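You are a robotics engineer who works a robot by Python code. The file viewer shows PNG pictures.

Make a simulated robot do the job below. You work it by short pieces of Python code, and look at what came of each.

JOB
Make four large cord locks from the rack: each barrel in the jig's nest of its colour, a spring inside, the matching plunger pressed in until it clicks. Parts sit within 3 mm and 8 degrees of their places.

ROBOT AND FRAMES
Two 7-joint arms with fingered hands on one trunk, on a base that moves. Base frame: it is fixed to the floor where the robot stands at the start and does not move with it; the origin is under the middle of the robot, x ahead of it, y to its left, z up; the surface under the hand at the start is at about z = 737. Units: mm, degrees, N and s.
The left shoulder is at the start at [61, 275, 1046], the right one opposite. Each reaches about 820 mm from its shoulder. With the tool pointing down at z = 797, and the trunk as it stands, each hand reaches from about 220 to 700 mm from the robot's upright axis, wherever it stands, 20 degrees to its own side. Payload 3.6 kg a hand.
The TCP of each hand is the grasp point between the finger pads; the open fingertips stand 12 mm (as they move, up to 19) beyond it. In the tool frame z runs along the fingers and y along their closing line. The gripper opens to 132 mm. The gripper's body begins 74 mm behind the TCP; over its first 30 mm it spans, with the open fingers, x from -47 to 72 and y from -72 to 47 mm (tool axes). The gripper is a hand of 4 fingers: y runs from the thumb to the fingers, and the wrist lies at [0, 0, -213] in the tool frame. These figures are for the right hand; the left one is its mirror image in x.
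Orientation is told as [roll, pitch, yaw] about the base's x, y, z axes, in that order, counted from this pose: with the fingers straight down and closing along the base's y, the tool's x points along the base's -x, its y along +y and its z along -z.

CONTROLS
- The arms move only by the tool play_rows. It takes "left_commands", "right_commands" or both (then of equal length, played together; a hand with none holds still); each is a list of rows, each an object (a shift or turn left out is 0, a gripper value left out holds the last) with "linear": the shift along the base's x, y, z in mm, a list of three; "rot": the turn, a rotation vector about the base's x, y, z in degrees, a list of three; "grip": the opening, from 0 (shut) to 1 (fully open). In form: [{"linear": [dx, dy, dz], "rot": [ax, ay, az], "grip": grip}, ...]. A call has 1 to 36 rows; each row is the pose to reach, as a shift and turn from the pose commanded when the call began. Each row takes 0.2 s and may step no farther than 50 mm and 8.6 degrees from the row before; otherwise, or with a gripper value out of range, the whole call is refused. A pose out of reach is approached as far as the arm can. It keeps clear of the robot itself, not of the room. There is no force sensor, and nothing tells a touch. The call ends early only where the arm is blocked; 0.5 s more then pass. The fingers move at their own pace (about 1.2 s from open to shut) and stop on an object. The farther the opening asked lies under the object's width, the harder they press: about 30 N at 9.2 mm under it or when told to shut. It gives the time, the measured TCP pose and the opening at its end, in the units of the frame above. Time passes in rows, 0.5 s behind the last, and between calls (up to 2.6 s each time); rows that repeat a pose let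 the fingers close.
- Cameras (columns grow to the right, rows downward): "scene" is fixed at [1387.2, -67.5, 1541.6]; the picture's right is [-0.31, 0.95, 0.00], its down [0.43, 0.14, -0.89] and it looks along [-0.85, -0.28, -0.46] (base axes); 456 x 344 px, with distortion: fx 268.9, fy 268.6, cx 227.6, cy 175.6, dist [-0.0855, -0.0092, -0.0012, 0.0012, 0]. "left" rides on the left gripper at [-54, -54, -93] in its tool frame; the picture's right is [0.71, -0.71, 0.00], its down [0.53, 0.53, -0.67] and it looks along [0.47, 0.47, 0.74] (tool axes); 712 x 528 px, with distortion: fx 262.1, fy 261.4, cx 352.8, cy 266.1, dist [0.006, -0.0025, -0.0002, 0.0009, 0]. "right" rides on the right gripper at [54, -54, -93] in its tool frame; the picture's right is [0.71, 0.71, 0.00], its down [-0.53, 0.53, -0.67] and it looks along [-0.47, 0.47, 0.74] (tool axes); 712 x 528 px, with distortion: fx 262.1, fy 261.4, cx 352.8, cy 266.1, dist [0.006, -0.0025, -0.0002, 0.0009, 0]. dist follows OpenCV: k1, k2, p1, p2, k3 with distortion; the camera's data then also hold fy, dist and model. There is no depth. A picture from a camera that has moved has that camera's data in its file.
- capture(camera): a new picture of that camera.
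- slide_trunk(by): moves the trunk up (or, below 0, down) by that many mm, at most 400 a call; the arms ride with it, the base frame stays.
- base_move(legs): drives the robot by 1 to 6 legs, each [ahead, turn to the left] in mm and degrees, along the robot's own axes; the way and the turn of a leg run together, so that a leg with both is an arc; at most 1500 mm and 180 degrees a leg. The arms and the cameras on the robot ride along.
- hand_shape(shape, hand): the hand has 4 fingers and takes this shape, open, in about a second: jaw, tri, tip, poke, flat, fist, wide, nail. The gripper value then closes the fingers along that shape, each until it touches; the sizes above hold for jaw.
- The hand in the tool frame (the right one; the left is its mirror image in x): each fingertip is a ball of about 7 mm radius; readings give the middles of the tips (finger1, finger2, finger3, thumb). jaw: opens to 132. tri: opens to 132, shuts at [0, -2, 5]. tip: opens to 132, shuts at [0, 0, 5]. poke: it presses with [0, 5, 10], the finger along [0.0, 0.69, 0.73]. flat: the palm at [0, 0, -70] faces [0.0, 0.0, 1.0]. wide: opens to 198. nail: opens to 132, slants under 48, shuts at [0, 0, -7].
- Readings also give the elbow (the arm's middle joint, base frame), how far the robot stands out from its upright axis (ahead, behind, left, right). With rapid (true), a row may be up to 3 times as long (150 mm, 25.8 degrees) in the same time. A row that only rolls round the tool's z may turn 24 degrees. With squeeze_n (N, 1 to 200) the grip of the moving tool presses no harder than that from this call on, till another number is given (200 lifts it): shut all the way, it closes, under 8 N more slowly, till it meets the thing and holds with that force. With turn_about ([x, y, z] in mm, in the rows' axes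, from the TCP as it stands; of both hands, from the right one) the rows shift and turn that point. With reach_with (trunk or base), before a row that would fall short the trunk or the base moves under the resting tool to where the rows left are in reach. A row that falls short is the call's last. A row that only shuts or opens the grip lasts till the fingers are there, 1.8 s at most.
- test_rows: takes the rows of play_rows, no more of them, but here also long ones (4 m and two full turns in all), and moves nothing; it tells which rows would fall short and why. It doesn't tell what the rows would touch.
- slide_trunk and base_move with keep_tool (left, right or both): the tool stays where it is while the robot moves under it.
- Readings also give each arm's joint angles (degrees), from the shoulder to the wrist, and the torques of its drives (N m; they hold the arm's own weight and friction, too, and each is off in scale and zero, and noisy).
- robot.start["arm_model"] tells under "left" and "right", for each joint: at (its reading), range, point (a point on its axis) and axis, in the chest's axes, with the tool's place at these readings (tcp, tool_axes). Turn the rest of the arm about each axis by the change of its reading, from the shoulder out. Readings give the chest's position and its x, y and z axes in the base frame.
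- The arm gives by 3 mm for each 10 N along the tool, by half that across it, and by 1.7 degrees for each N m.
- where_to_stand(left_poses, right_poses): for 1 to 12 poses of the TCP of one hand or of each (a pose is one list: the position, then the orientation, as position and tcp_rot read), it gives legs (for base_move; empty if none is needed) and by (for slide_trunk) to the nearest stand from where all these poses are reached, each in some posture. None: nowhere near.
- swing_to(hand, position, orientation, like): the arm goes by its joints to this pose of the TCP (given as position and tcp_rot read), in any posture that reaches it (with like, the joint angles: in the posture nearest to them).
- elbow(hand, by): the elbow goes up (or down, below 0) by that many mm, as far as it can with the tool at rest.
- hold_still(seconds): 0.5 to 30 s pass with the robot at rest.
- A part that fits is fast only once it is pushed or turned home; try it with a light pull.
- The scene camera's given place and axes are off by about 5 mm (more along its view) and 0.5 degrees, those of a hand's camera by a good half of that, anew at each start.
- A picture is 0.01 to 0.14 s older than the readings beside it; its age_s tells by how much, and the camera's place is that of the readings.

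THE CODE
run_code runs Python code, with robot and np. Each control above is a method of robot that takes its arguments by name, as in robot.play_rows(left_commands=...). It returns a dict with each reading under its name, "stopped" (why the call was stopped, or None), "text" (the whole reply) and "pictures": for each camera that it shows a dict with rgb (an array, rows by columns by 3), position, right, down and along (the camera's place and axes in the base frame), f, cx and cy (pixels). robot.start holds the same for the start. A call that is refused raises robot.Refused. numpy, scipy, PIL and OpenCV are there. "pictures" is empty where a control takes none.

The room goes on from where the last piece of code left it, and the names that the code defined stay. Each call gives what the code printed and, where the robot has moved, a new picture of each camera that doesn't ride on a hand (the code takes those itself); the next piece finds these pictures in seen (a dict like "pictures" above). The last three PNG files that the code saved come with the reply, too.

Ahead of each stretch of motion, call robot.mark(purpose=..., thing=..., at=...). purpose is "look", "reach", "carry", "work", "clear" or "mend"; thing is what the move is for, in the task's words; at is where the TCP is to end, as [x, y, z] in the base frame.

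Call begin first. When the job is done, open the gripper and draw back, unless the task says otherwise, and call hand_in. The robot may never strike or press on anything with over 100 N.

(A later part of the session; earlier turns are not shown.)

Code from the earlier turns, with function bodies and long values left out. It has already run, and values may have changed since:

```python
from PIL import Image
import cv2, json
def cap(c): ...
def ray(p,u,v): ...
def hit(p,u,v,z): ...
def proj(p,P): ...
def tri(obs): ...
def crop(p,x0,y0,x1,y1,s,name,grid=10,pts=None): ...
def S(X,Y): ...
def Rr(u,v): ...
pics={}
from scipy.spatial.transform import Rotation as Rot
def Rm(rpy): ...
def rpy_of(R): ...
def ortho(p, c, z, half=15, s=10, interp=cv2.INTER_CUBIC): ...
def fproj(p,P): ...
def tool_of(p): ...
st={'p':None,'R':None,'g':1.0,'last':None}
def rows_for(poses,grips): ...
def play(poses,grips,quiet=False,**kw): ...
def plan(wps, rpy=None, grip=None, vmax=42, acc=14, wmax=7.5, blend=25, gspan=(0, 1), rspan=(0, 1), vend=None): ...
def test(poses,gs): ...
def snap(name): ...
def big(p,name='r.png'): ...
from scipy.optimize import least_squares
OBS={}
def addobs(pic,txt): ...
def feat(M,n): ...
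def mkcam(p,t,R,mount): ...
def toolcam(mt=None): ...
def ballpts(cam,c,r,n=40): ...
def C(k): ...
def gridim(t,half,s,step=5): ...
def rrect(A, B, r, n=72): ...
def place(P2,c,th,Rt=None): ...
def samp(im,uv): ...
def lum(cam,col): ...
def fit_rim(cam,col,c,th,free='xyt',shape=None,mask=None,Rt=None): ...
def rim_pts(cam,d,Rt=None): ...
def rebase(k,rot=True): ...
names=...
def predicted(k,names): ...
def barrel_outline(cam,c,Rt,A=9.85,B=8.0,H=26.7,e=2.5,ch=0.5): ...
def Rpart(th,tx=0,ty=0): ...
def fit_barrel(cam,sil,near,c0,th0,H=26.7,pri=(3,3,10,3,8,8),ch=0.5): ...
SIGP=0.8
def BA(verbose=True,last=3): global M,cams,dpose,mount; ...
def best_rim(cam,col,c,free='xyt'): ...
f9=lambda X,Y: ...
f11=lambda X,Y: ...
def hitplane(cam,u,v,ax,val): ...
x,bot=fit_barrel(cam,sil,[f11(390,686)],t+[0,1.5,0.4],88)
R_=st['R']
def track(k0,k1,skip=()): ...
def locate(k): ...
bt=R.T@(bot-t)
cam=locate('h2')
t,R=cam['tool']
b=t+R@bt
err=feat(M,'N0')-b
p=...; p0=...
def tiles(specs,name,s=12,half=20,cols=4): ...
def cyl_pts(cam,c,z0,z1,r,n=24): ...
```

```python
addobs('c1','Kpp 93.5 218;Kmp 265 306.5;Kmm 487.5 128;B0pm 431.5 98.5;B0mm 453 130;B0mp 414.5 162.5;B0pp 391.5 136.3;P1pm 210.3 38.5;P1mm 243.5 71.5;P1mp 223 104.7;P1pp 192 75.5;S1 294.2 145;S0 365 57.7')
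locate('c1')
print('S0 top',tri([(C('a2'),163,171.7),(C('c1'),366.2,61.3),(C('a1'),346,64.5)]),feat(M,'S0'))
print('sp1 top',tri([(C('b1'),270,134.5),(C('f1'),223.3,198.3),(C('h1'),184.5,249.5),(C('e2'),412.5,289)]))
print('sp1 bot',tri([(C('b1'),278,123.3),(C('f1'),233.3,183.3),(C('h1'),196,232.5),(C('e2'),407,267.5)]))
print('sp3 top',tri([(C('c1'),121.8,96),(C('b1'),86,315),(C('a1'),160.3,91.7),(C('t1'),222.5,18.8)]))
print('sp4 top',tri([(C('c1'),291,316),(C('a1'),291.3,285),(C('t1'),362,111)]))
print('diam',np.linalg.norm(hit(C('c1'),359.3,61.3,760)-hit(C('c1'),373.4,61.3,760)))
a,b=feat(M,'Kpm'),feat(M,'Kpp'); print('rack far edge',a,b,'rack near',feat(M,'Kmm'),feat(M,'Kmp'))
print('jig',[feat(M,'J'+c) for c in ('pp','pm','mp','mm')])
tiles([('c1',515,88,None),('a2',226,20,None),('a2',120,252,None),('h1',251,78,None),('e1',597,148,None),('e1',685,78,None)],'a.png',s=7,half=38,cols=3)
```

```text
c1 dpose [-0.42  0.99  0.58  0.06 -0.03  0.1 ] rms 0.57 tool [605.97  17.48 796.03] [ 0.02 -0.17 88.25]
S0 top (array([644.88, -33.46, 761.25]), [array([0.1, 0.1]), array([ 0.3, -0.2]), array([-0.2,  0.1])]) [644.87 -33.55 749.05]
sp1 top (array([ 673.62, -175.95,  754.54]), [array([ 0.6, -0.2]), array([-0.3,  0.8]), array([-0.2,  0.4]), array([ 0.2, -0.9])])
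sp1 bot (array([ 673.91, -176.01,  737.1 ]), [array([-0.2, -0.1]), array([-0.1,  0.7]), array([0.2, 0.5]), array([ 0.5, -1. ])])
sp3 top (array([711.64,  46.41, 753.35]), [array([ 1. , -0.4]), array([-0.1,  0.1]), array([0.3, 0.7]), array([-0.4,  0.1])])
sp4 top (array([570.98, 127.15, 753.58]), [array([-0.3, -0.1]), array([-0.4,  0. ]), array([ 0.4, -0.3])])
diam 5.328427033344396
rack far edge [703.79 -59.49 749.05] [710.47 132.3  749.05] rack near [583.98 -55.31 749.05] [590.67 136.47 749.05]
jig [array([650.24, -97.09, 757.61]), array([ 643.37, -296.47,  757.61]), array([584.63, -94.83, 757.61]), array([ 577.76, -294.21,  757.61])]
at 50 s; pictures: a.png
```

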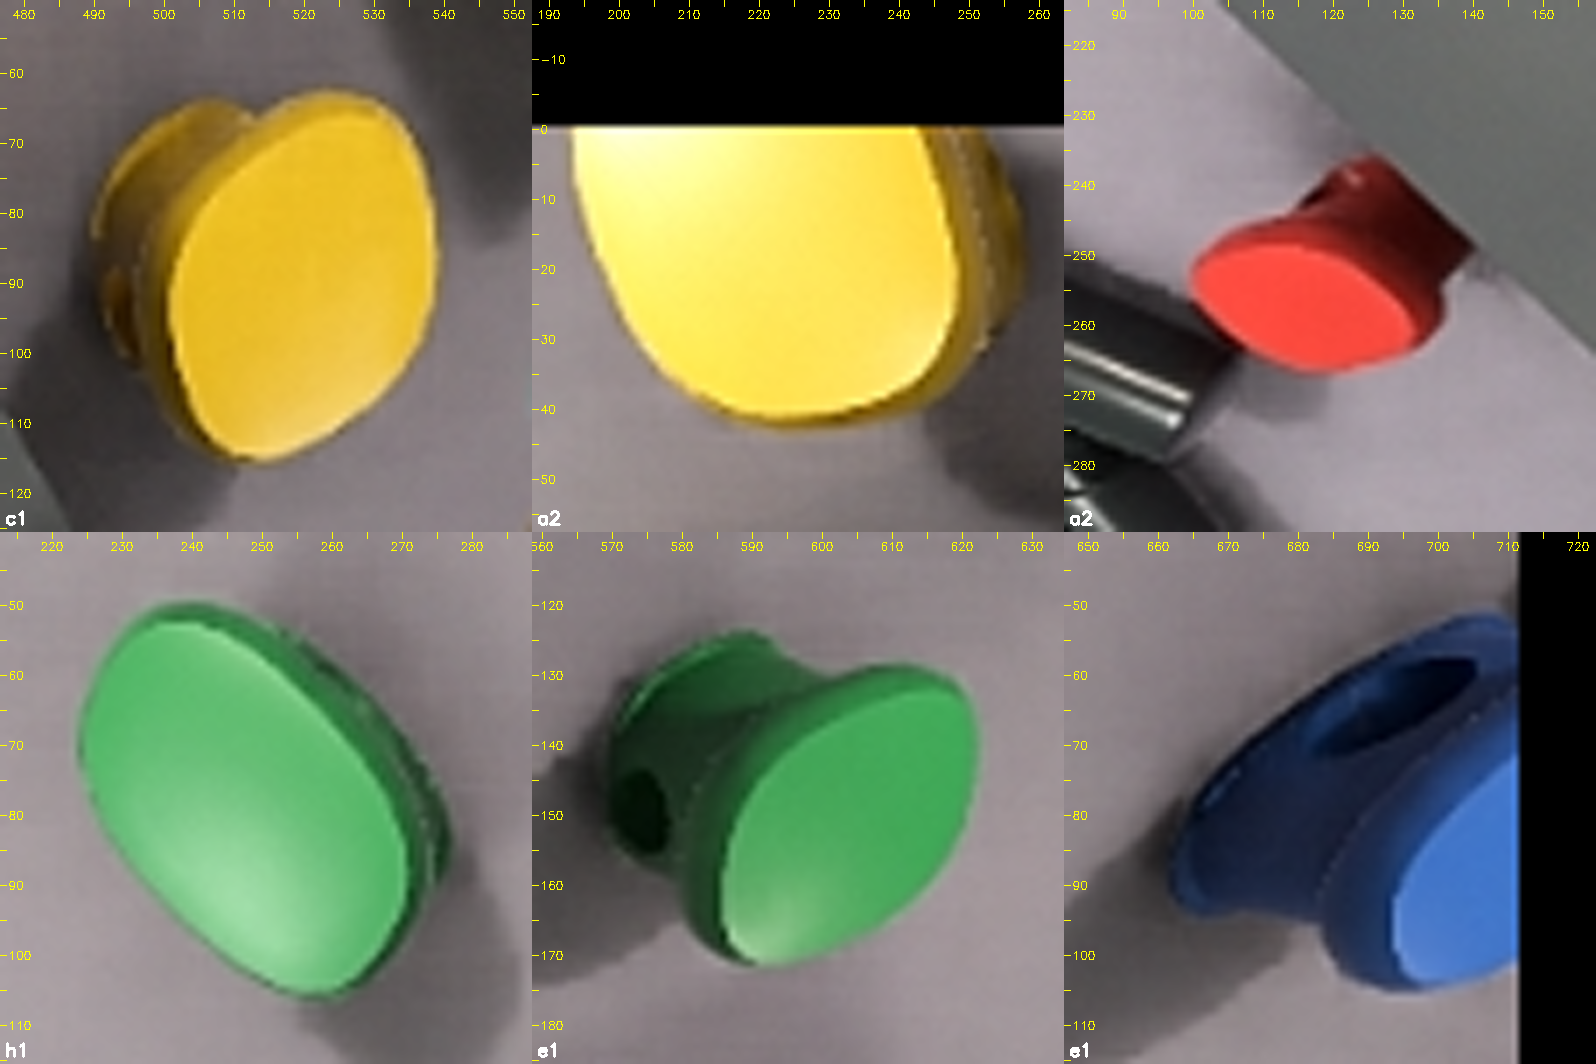

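```python
robot.mark(purpose="clear",thing="green barrel",at=[619.3,-269.7,808])
p0=st['p'].copy(); R_=st['R']
r=play([(p0,R_)],[37/132])
tips=np.array(r['right_fingertips']); rad=np.hypot(tips[:,0],tips[:,1]); print(rad)
if rad.min()>19:
    r=play([(p0+[0,0,dz],R_) for dz in (7,22,34)],[37/132]*3,quiet=True)
    robot.mark(purpose="reach",thing="spring",at=[644.9,-33.5,763.5])
    r=robot.hand_shape(shape='tip',hand='right'); st['g']=1.0; print(r['right_position'],r['right_fingertips'])
    ps,gs=plan([[644.9,-33.5,812],[644.9,-33.5,786]],[0,0,-2],grip=18/132,blend=20,acc=9,vmax=30,vend=6,gspan=(0,0.8),rspan=(0,0.9))
    r=play(ps,gs)
    p=snap('i1'); big(p)
    crop(p,300,170,410,280,9,'a.png',pts=cyl_pts(C('i1'),(644.9,-33.5),749,761.25,2.65))
```

```text
t 51.5 n 1 stopped None | cmd [ 619.29 -269.7   774.64] [ 0.  0. 88.] | read [620.6, -270.6, 775.1] [0.2, 0.1, 87.9] w 36.9
   tips [[24.3, -0.9, 5.8], [0.9, 24.4, 5.1], [-24.5, -0.2, 4.3], [0.4, -24.9, 4.4]] q [44.5, 125.0, -77.3, 116.1, 109.1, -49.7, -134.8] tq [2.45, 8.32, 4.86, -0.58, 0.4, 0.45, -0.05]
    ["right joints allow a turn about the tool's z of: [310.0, -40.0]"]
[24.32 24.42 24.5  24.9 ]
[618.0, -269.3, 810.1] [[93.3, 0.0, -7.1], [-0.6, 72.1, 6.2], [-93.1, 0.1, -7.0], [-0.2, -72.2, 5.6]]
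t 57.6 n 17 stopped None | cmd [644.9 -33.5 786. ] [ 0.  0. -2.] | read [644.4, -33.9, 787.6] [0.3, 0.1, -1.7] w 18.5
   tips [[95.2, -0.5, -9.2], [-0.3, 15.0, 4.9], [-95.1, -0.2, -9.4], [0.4, -15.9, 4.0]] q [57.9, 87.3, -58.0, 105.7, 92.0, -80.0, -11.1] tq [7.38, 7.72, 5.8, 0.2, 0.07, -0.08, -0.02]
    ["right joints allow a turn about the tool's z of: [180.0, -160.0]"]
i1 tool from cam [645.08 -33.56 784.99] [ 0.24  0.15 -1.73]
at 58 s; pictures: scene, r.png, a.png
```

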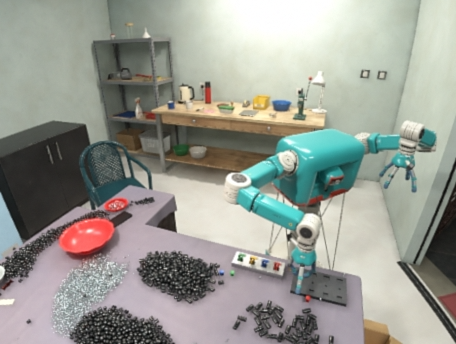

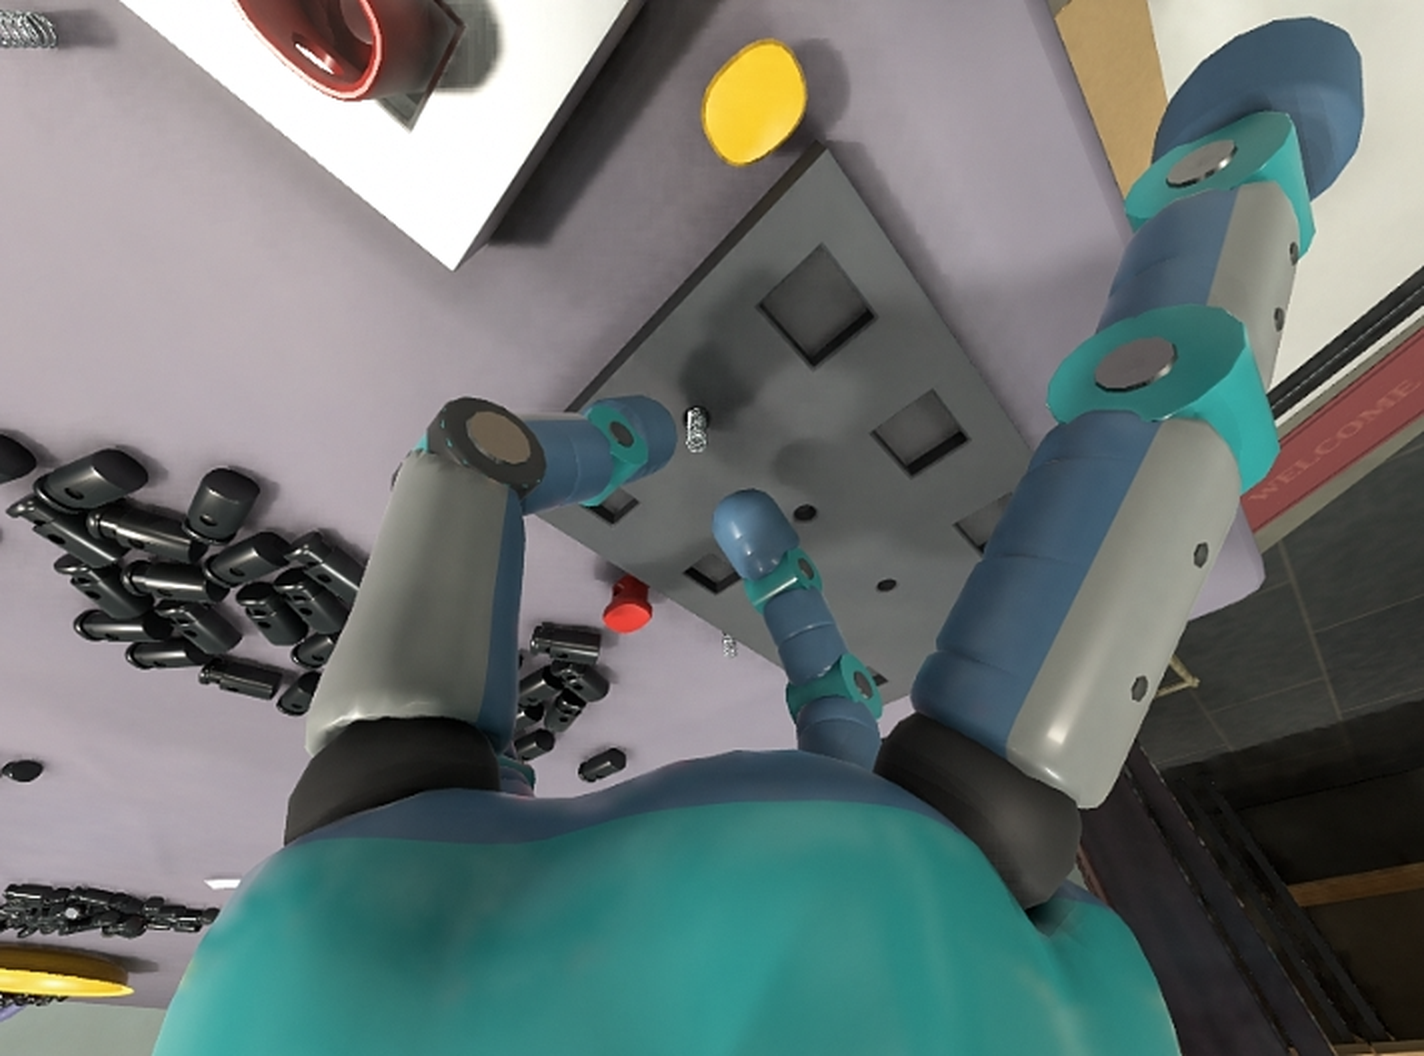

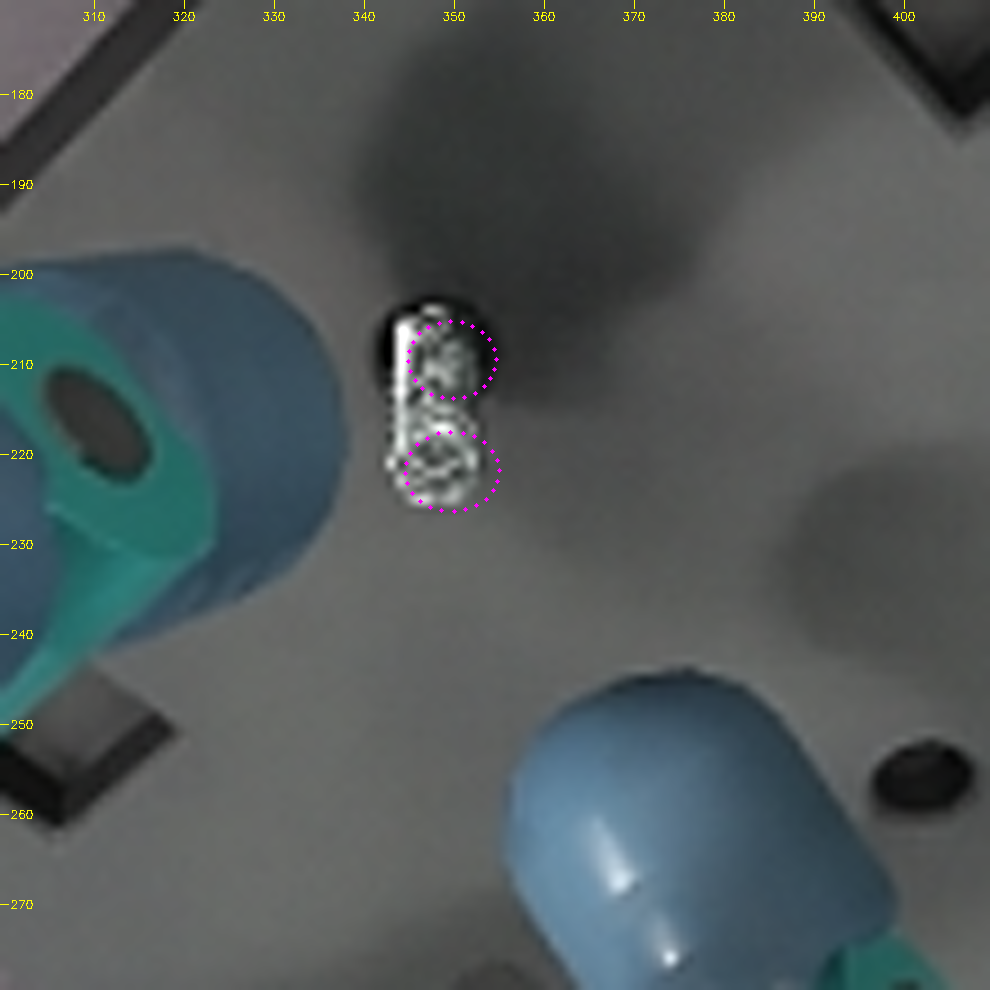

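```python
pp=predicted('i1',names+['Jpp','N3pp'])
crop(pics['i1'],365,60,505,250,6,'a.png',pts=list(pp.values()))
crop(pics['i1'],180,30,330,150,7,'b.png',pts=list(pp.values()))
crop(pics['i1'],290,240,460,340,8,'c.png',pts=list(pp.values()))
```

```text
at 58 s; pictures: a.png, b.png, c.png
```

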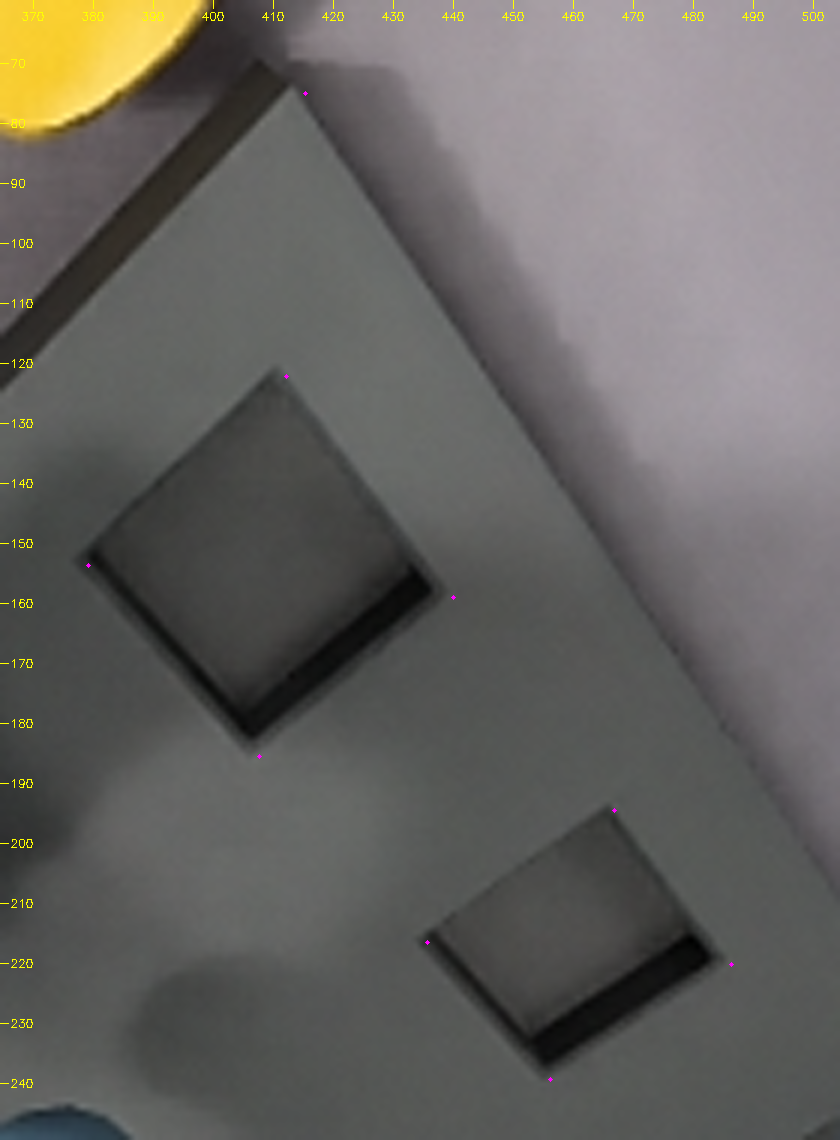

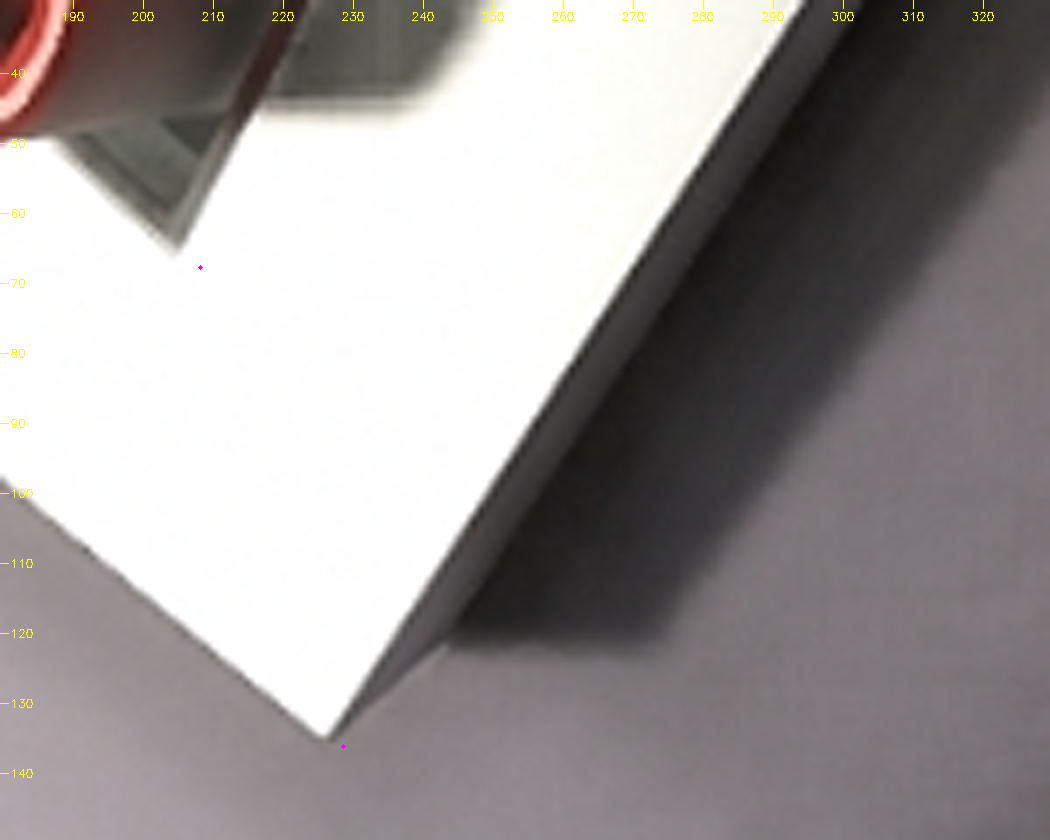

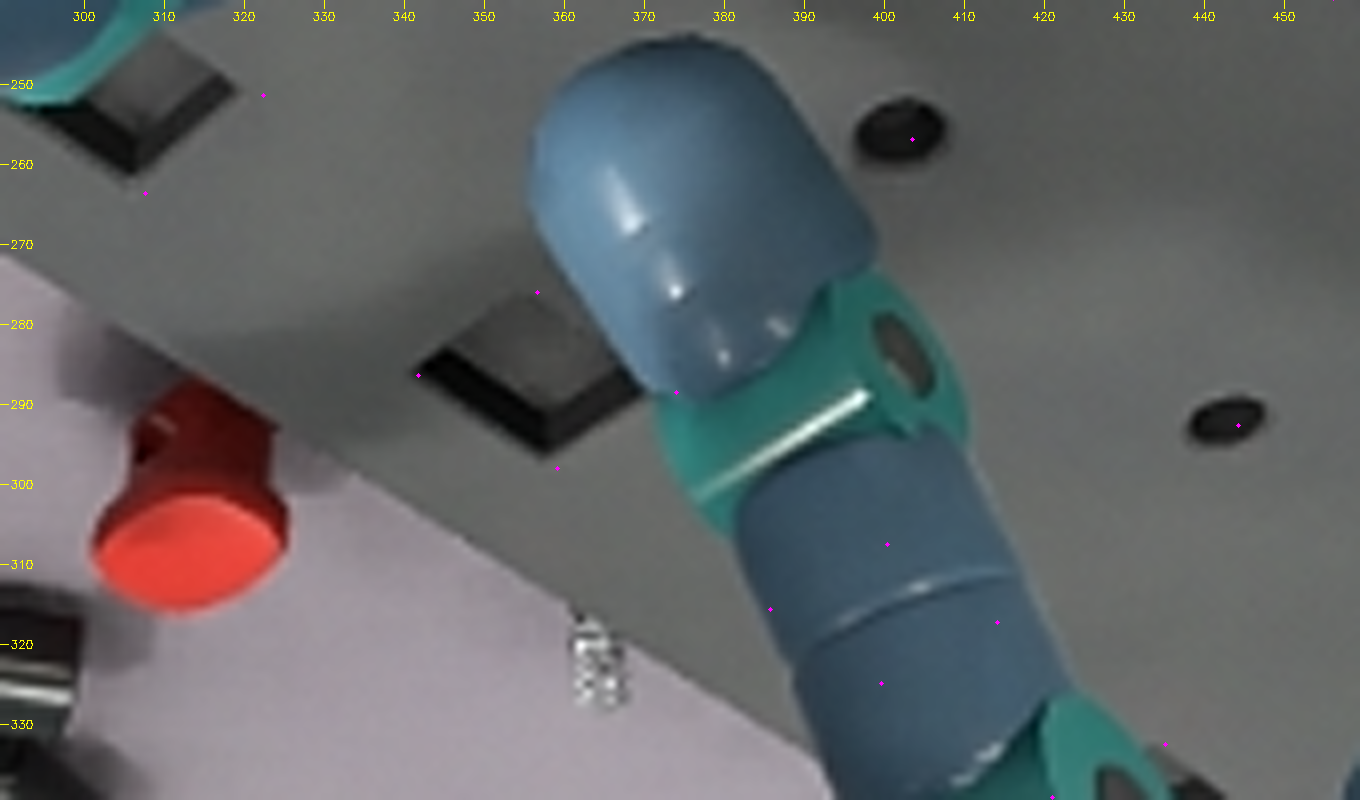

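```python
addobs('i1','Kmm 413.3 73.3;B0mm 410.5 120.3;B0mp 439 158;B0pp 406.3 185;B0pm 376.8 152.6;B1mm 466 193.3;B1mp 485.5 219.3;B1pp 455.3 238.7;B1pm 434 216;Jpp 226.2 135.2;N3pp 204.6 66.6;S1 402.1 256;S2 442.9 292;P1pp 357.7 297.2;P1pm 340.3 285.6;P0pp 305.8 262.3;S0 348 208.5')
OBS['h2']=[o for o in OBS['h2'] if o[0]!='N0pm']+[('N0pm',349.9,193)]
BA(last=3)
tc=toolcam(); print('tool axis px',fproj(tc,[[0,0,0],[0,0,5],[0,0,20]]))
for tp in ([26.2,0,5],[0,26.1,5],[-26.3,0,5],[0,-26,5]):
    b=ballpts(tc,tp,7,200); print(tp,b[:,0].min().round(1),b[:,0].max().round(1),b[:,1].min().round(1))
cam=C('i1'); t,R=cam['tool']; s=hit(cam,347.6,220.8,761.25); print('tool',t,'spring top',s,feat(M,'S0'),'in tool',R.T@(s-t))
```

```text
{'xr': 647.48, 'yr': 38.12, 'tr': -2.02, 'zr': 749.05, 'pr': 48.08, 'aB': -40.11, 'aP': 39.95, 'wBa': 18.86, 'wBb': 22.33, 'wPa': 14.47, 'wPb': 17.54, 'A0': -60.14, 'A1': 59.68, 'Bh': 95.94, 'xj': 621.14, 'yj': -196.09, 'tj': -1.97, 'zj': 757.89, 'pj': 47.95, 'wNa': 19.76, 'wNb': 23.26, 'JA0': -39.82, 'JA1': 25.76, 'JB': 99.68}
mount [-1.19  2.74  3.2  -0.52 -0.16 -0.11] sd [0.5  0.51 0.57 0.07 0.06 0.12]
h2 dpose [-0.46 -0.26 -0.61  0.01  0.01  0.02] rms 0.14 []
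c1 dpose [-0.27  0.74  0.59  0.02 -0.02  0.09] rms 0.52 [('B0mp', array([-0.2,  0.9])), ('P1pp', array([-0.5,  1.5]))]
i1 dpose [-0.12  0.6  -0.02  0.03 -0.09 -0.01] rms 0.25 []
tool axis px [[349.1  251.73]
 [349.17 244.79]
 [349.34 226.32]]
[26.2, 0, 5] 377.0 411.8 191.1
[0, 26.1, 5] 372.1 400.2 259.8
[-26.3, 0, 5] 298.4 326.5 260.1
[0, -26, 5] 286.2 321.1 191.5
tool [644.96 -32.97 784.97] spring top [644.94 -34.09 761.25] [644.93 -33.96 749.05] in tool [-0.04 -1.24 23.71]
at 58 s; pictures: none, as the robot has not moved
```

```python
rebase('i1',rot=False); R_=st['R']
r=play([(np.array([644.65,-34.0,z]),R_) for z in (780,772,766,763.4)],[18/132]*4)
p=snap('i2')
cam=C('i2'); t,R=cam['tool']
crop(p,315,200,395,290,12,'a.png',grid=5,pts=np.vstack([cyl_pts(cam,(644.94,-34.05),749,761.25,2.65),fproj(tc,[[0,0,5]])]))
```

```text
t 58.9 n 4 stopped None | cmd [644.65 -34.   763.4 ] [ 0.  0. -2.] | read [644.9, -36.2, 768.3] [0.3, 0.0, -1.9] w 17.6
   tips [[96.7, 0.2, -9.6], [-0.2, 16.6, 5.2], [-96.5, 0.2, -8.9], [0.4, -15.9, 4.0]] q [56.8, 86.4, -60.3, 105.3, 90.3, -77.1, -10.8] tq [7.06, 6.71, 4.39, 0.57, 0.03, 0.1, 0.05]
    ["right joints allow a turn about the tool's z of: [180.0, -160.0]"]
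i2 tool from cam [643.9  -35.57 765.9 ] [ 0.19  0.08 -1.75]
at 59 s; pictures: scene, a.png
```

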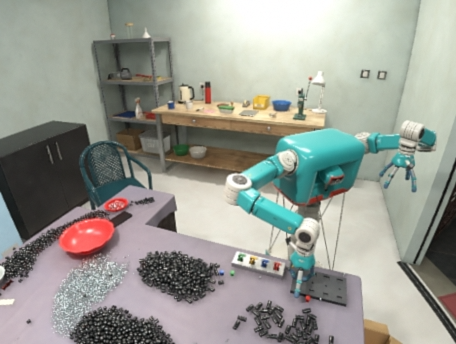

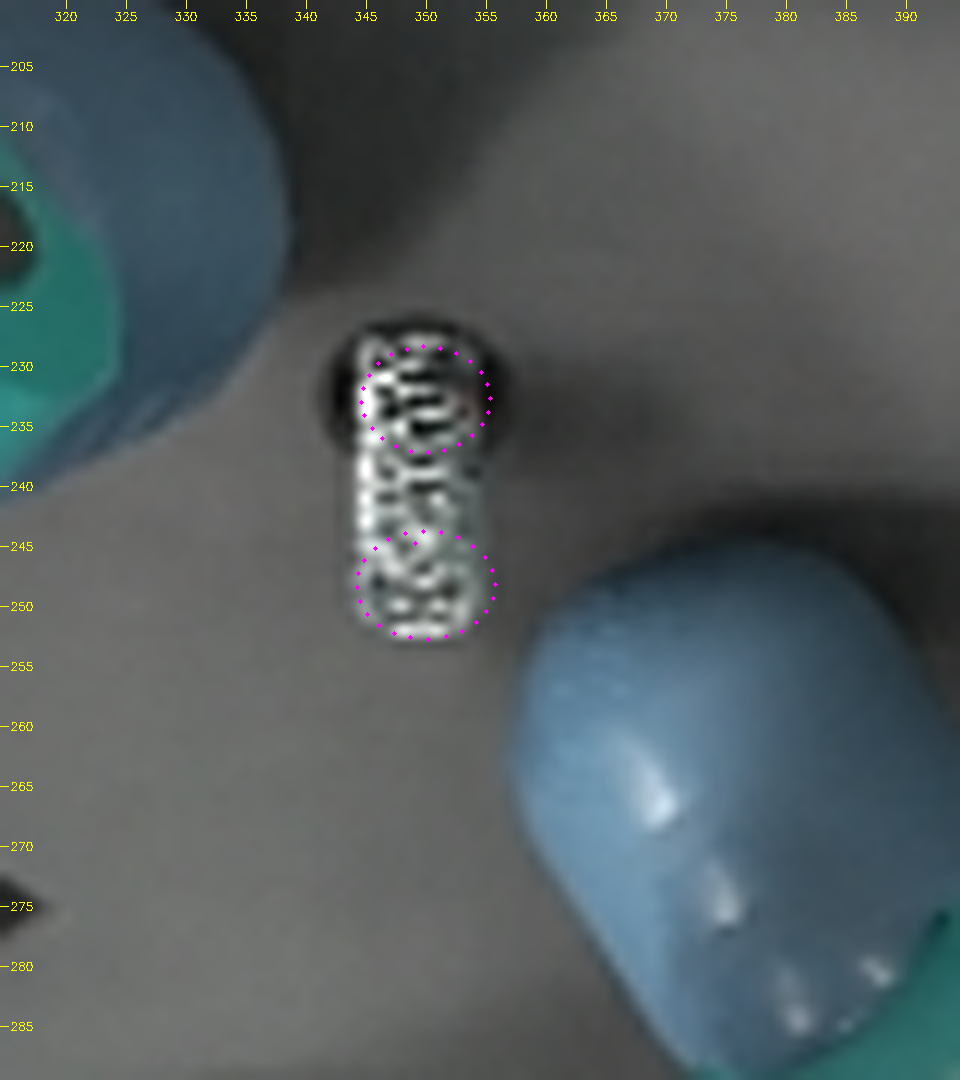

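```python
OBS_bak=dict(OBS)
track('i1','i2',skip=('S0','N3pp','P1pp','P1pm','P0pp','S1')); cam=locate('i2'); t,R=cam['tool']
print('spring in tool',R.T@(np.array([644.94,-34.05,761.25])-t), R.T@(hit(cam,349.3,248.2,761.25)-t))
tips=pics['i2']['last']['right_fingertips']
pts=np.vstack([ballpts(tc,tips[1],7),ballpts(tc,tips[3],7)])
pts2=np.vstack([ballpts(tc,np.array(tips[1])+[0,0,4],7),ballpts(tc,np.array(tips[3])+[0,0,4],7)])
crop(pics['i2'],285,180,425,310,7,'a.png',pts=pts)
crop(pics['i2'],285,180,425,310,7,'b.png',pts=pts2)
```

```text
[('Kmm', 425.5, 87.2), ('B0mm', 420.7, 139.0), ('B0mp', 451.4, 179.2), ('B0pp', 414.6, 209.0), ('B0pm', 382.2, 173.5), ('B1mm', 480.3, 216.6), ('B1mp', 500.4, 243.2), ('B1pp', 466.8, 263.0), ('B1pm', 444.7, 239.8), ('Jpp', 211.2, 157.0), ('S2', 451.3, 315.8)]
i2 dpose [ 0.44  0.84 -0.63 -0.   -0.01 -0.02] rms 0.41 tool [644.34 -34.73 765.27] [ 0.18  0.07 -1.77]
spring in tool [-0.59  0.68  4.02] [-0.81  0.89  4.02]
at 59 s; pictures: a.png, b.png
```

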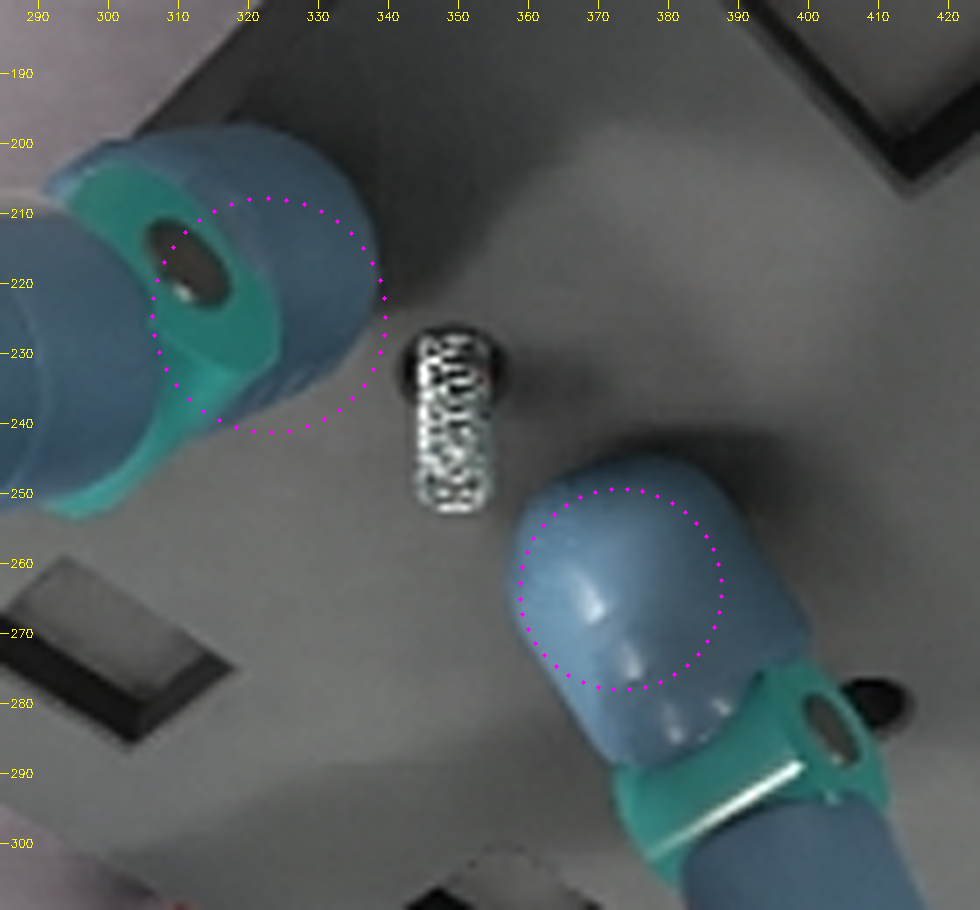

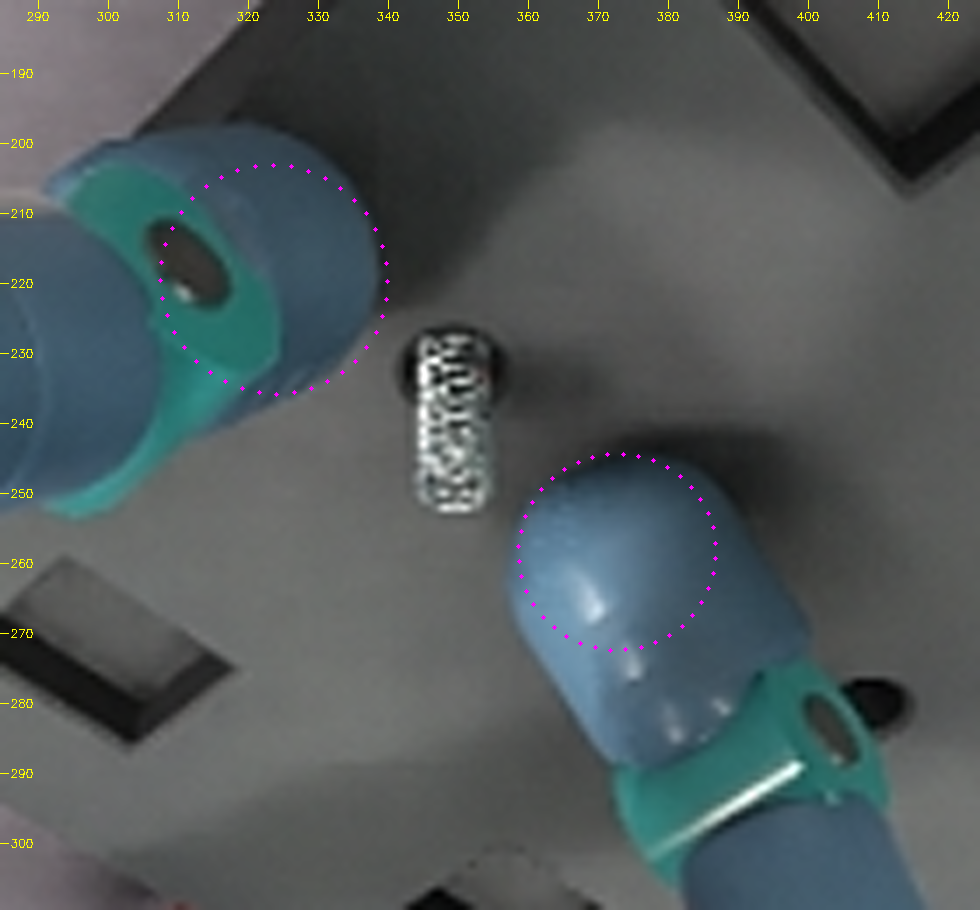

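```python
ZT=9.2   # ball centre along tool z in my calibrated frame
R_=st['R']
r=play([(np.array([644.65,-34.0,767.2]),R_)],[18/132])
p=snap('i3'); track('i2','i3'); cam=locate('i3'); t,R=cam['tool']
print('spring in tool',R.T@(np.array([644.94,-34.05,761.25])-t))
crop(p,315,200,395,290,12,'a.png',grid=5,pts=np.vstack([cyl_pts(cam,(644.94,-34.05),749,761.25,2.65),fproj(tc,[[0,0,ZT]])]))
```

```text
t 59.6 n 1 stopped None | cmd [644.65 -34.   767.2 ] [ 0.  0. -2.] | read [644.4, -34.7, 767.8] [0.1, 0.0, -1.7] w 17.5
   tips [[96.7, 0.2, -9.6], [-0.2, 16.6, 5.2], [-96.5, 0.2, -8.9], [0.0, -15.5, 6.2]] q [56.9, 86.4, -60.2, 105.4, 90.4, -77.3, -10.8] tq [8.55, 8.01, 5.82, 0.57, 0.14, -0.11, 0.04]
    ["right joints allow a turn about the tool's z of: [180.0, -160.0]"]
i3 tool from cam [644.46 -34.92 767.  ] [ 0.19  0.09 -1.61]
[('Kmm', 424.6, 85.7), ('B0mm', 420.0, 137.0), ('B0mp', 450.7, 177.5), ('B0pp', 414.0, 207.4), ('B0pm', 381.7, 172.0), ('B1mm', 479.4, 214.7), ('B1mp', 500.2, 242.3), ('B1pp', 465.9, 261.5), ('B1pm', 443.9, 238.1), ('Jpp', 211.7, 154.8), ('S2', 450.8, 314.3)]
i3 dpose [ 0.03  0.55 -0.77 -0.04 -0.03 -0.09] rms 0.46 tool [644.49 -34.37 766.22] [ 0.15  0.06 -1.7 ]
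spring in tool [-0.45  0.32  4.97]
at 60 s; pictures: scene, a.png
```

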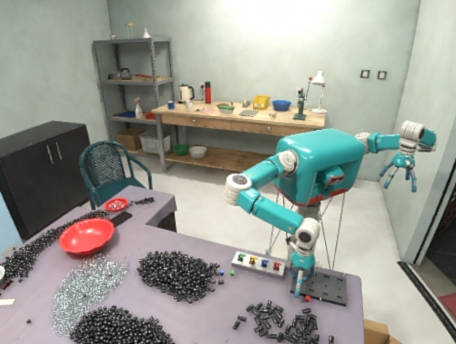

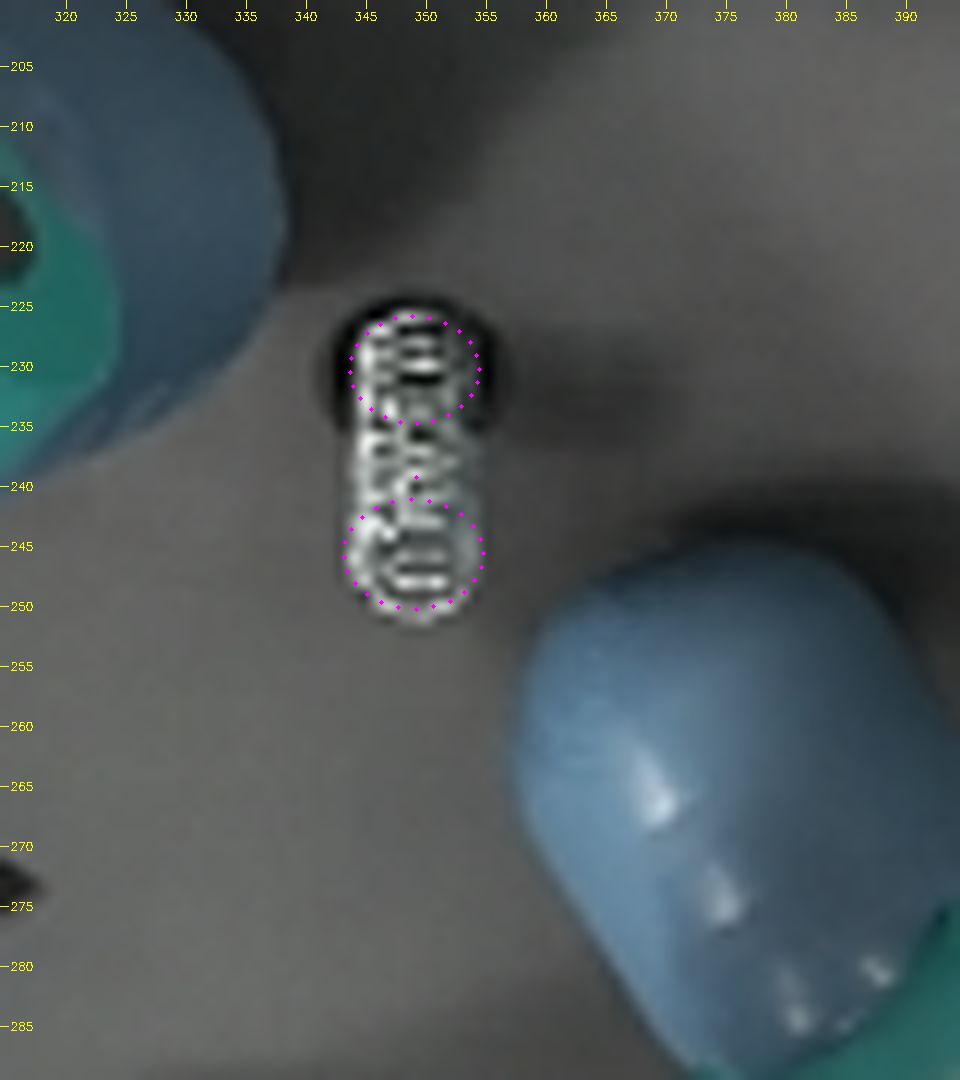

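```python
p0=st['p'].copy(); R_=st['R']
r=play([(p0,R_)],[0],squeeze_n=3)
p=snap('i4'); crop(p,315,200,395,290,8,'a.png',grid=5)
robot.mark(purpose="carry",thing="spring",at=[623.6,-124.2,790])
r=play([(p0+[0,0,dz],R_) for dz in (5,13,21)],[0]*3)
p=snap('i5'); crop(p,315,200,395,290,8,'b.png',grid=5)
```

```text
t 60.7 n 1 stopped None | cmd [644.65 -34.   767.2 ] [ 0.  0. -2.] | read [644.5, -34.5, 768.3] [0.2, 0.0, -1.7] w 0.4
   tips [[94.3, 0.4, -7.2], [0.1, 7.9, 6.4], [-94.4, -0.4, -7.3], [-0.4, -7.0, 5.6]] q [57.0, 86.4, -60.2, 105.4, 90.4, -77.3, -10.8] tq [7.58, 7.11, 5.49, 0.13, 0.0, -0.04, 0.01]
    ["right joints allow a turn about the tool's z of: [180.0, -160.0]"]
i4 tool from cam [644.59 -34.69 767.53] [ 0.22  0.08 -1.62]
t 61.7 n 3 stopped None | cmd [644.65 -34.   788.2 ] [ 0.  0. -2.] | read [645.6, -33.6, 789.3] [0.1, 0.0, -1.7] w 0.3
   tips [[86.7, 0.0, -2.2], [0.1, 7.9, 6.4], [-87.7, 0.4, -2.4], [-0.4, -7.0, 5.6]] q [58.6, 87.5, -58.9, 105.9, 92.2, -79.7, -10.9] tq [8.4, 7.02, 5.92, -0.23, 0.06, -0.09, 0.06]
    ["right joints allow a turn about the tool's z of: [180.0, -160.0]"]
i5 tool from cam [644.27 -35.33 788.61] [ 0.21  0.1  -1.75]
at 62 s; pictures: scene, a.png, b.png
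```

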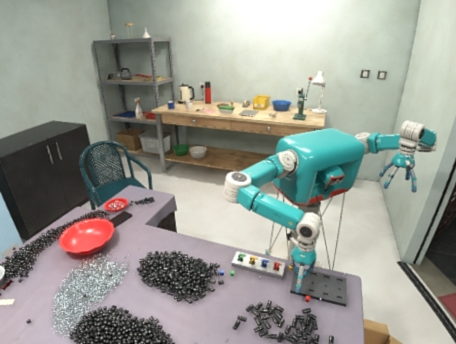

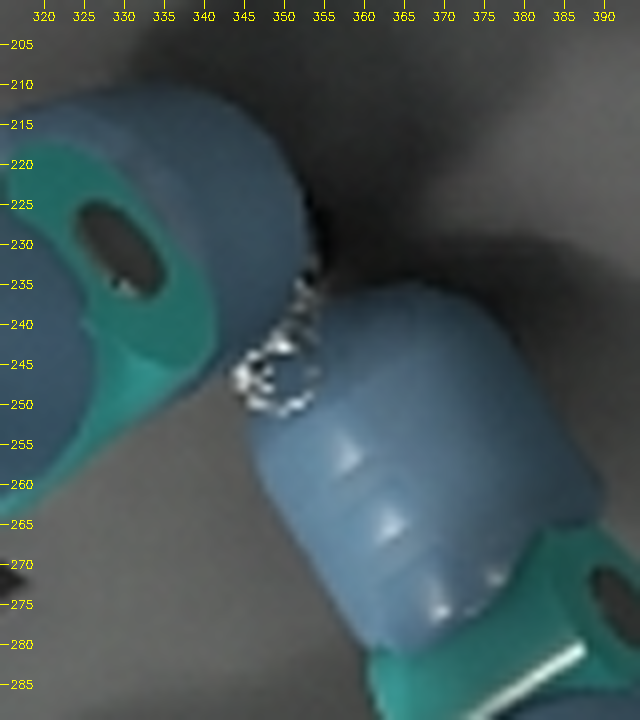

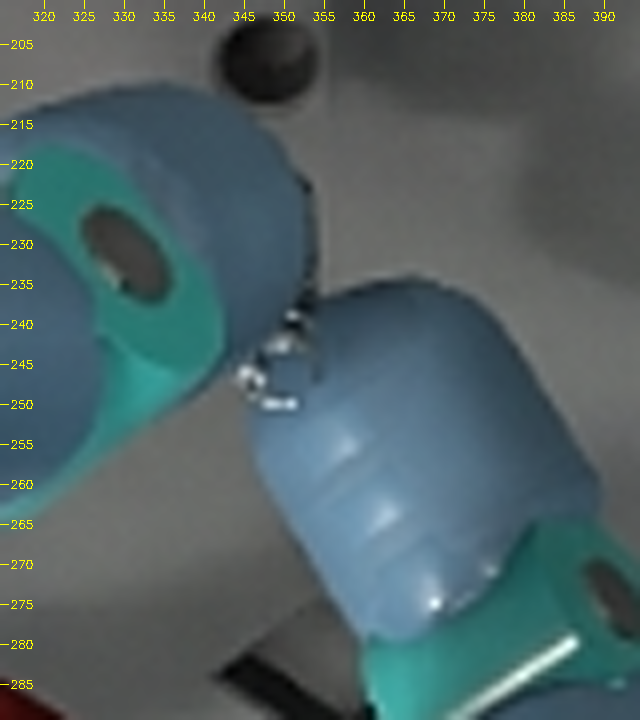

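```python
cam=C('a1'); c=np.array([607.0,15.3]); d=fit_rim(cam,'R',(607,15.3,771.2),88,'xyt'); c=np.array([d['x'],d['y']])
for nm,uv in [('funnel top',(337,191.5)),('well far',(339.3,183.3)),('well left',(335.2,180.5)),('well right',(343.7,180.5))]:
    print(nm,[(z,(hit(cam,*uv,z)[:2]-c).round(1).tolist()) for z in (762,760,758,756,754,752,750)])
N3=feat(M,'N3'); print(N3)
ps,gs=plan([[643,-40,808],[N3[0],N3[1],808],[N3[0],N3[1],800]],[0,0,-2],blend=[12,7],acc=9,vmax=30,vend=6)
r=play(ps,gs)
p=snap('j1'); big(p)
crop(p,310,180,400,270,11,'a.png',grid=5)
```

```text
funnel top [(762, [-2.6, 5.1]), (760, [-3.1, 5.9]), (758, [-3.7, 6.7]), (756, [-4.3, 7.5]), (754, [-4.9, 8.3]), (752, [-5.5, 9.1]), (750, [-6.1, 9.9])]
well far [(762, [0.1, -0.4]), (760, [-0.4, 0.4]), (758, [-1.0, 1.1]), (756, [-1.5, 1.8]), (754, [-2.1, 2.6]), (752, [-2.6, 3.3]), (750, [-3.2, 4.1])]
well left [(762, [3.3, -0.0]), (760, [2.8, 0.7]), (758, [2.3, 1.5]), (756, [1.8, 2.2]), (754, [1.3, 3.0]), (752, [0.8, 3.7]), (750, [0.3, 4.5])]
well right [(762, [-0.7, -3.8]), (760, [-1.3, -3.1]), (758, [-1.8, -2.4]), (756, [-2.4, -1.7]), (754, [-3.0, -1.0]), (752, [-3.5, -0.3]), (750, [-4.1, 0.4])]
[ 623.61 -124.2   757.89]
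t 63.6 n 8 stopped None | cmd [ 623.61 -124.2   800.  ] [ 0.  0. -2.] | read [625.1, -126.3, 800.1] [0.2, 0.0, -1.7] w 0.3
   tips [[86.1, -0.2, -2.1], [0.1, 7.9, 6.4], [-87.7, 0.4, -2.4], [-0.4, -7.0, 5.6]] q [49.8, 106.5, -58.7, 116.8, 99.0, -69.5, -18.4] tq [4.77, 7.83, 5.3, -0.91, -0.02, -0.12, 0.03]
    ["right joints allow a turn about the tool's z of: [190.0, -150.0]"]
j1 tool from cam [ 625.28 -125.89  800.33] [ 0.21  0.07 -1.71]
at 64 s; pictures: scene, r.png, a.png
```

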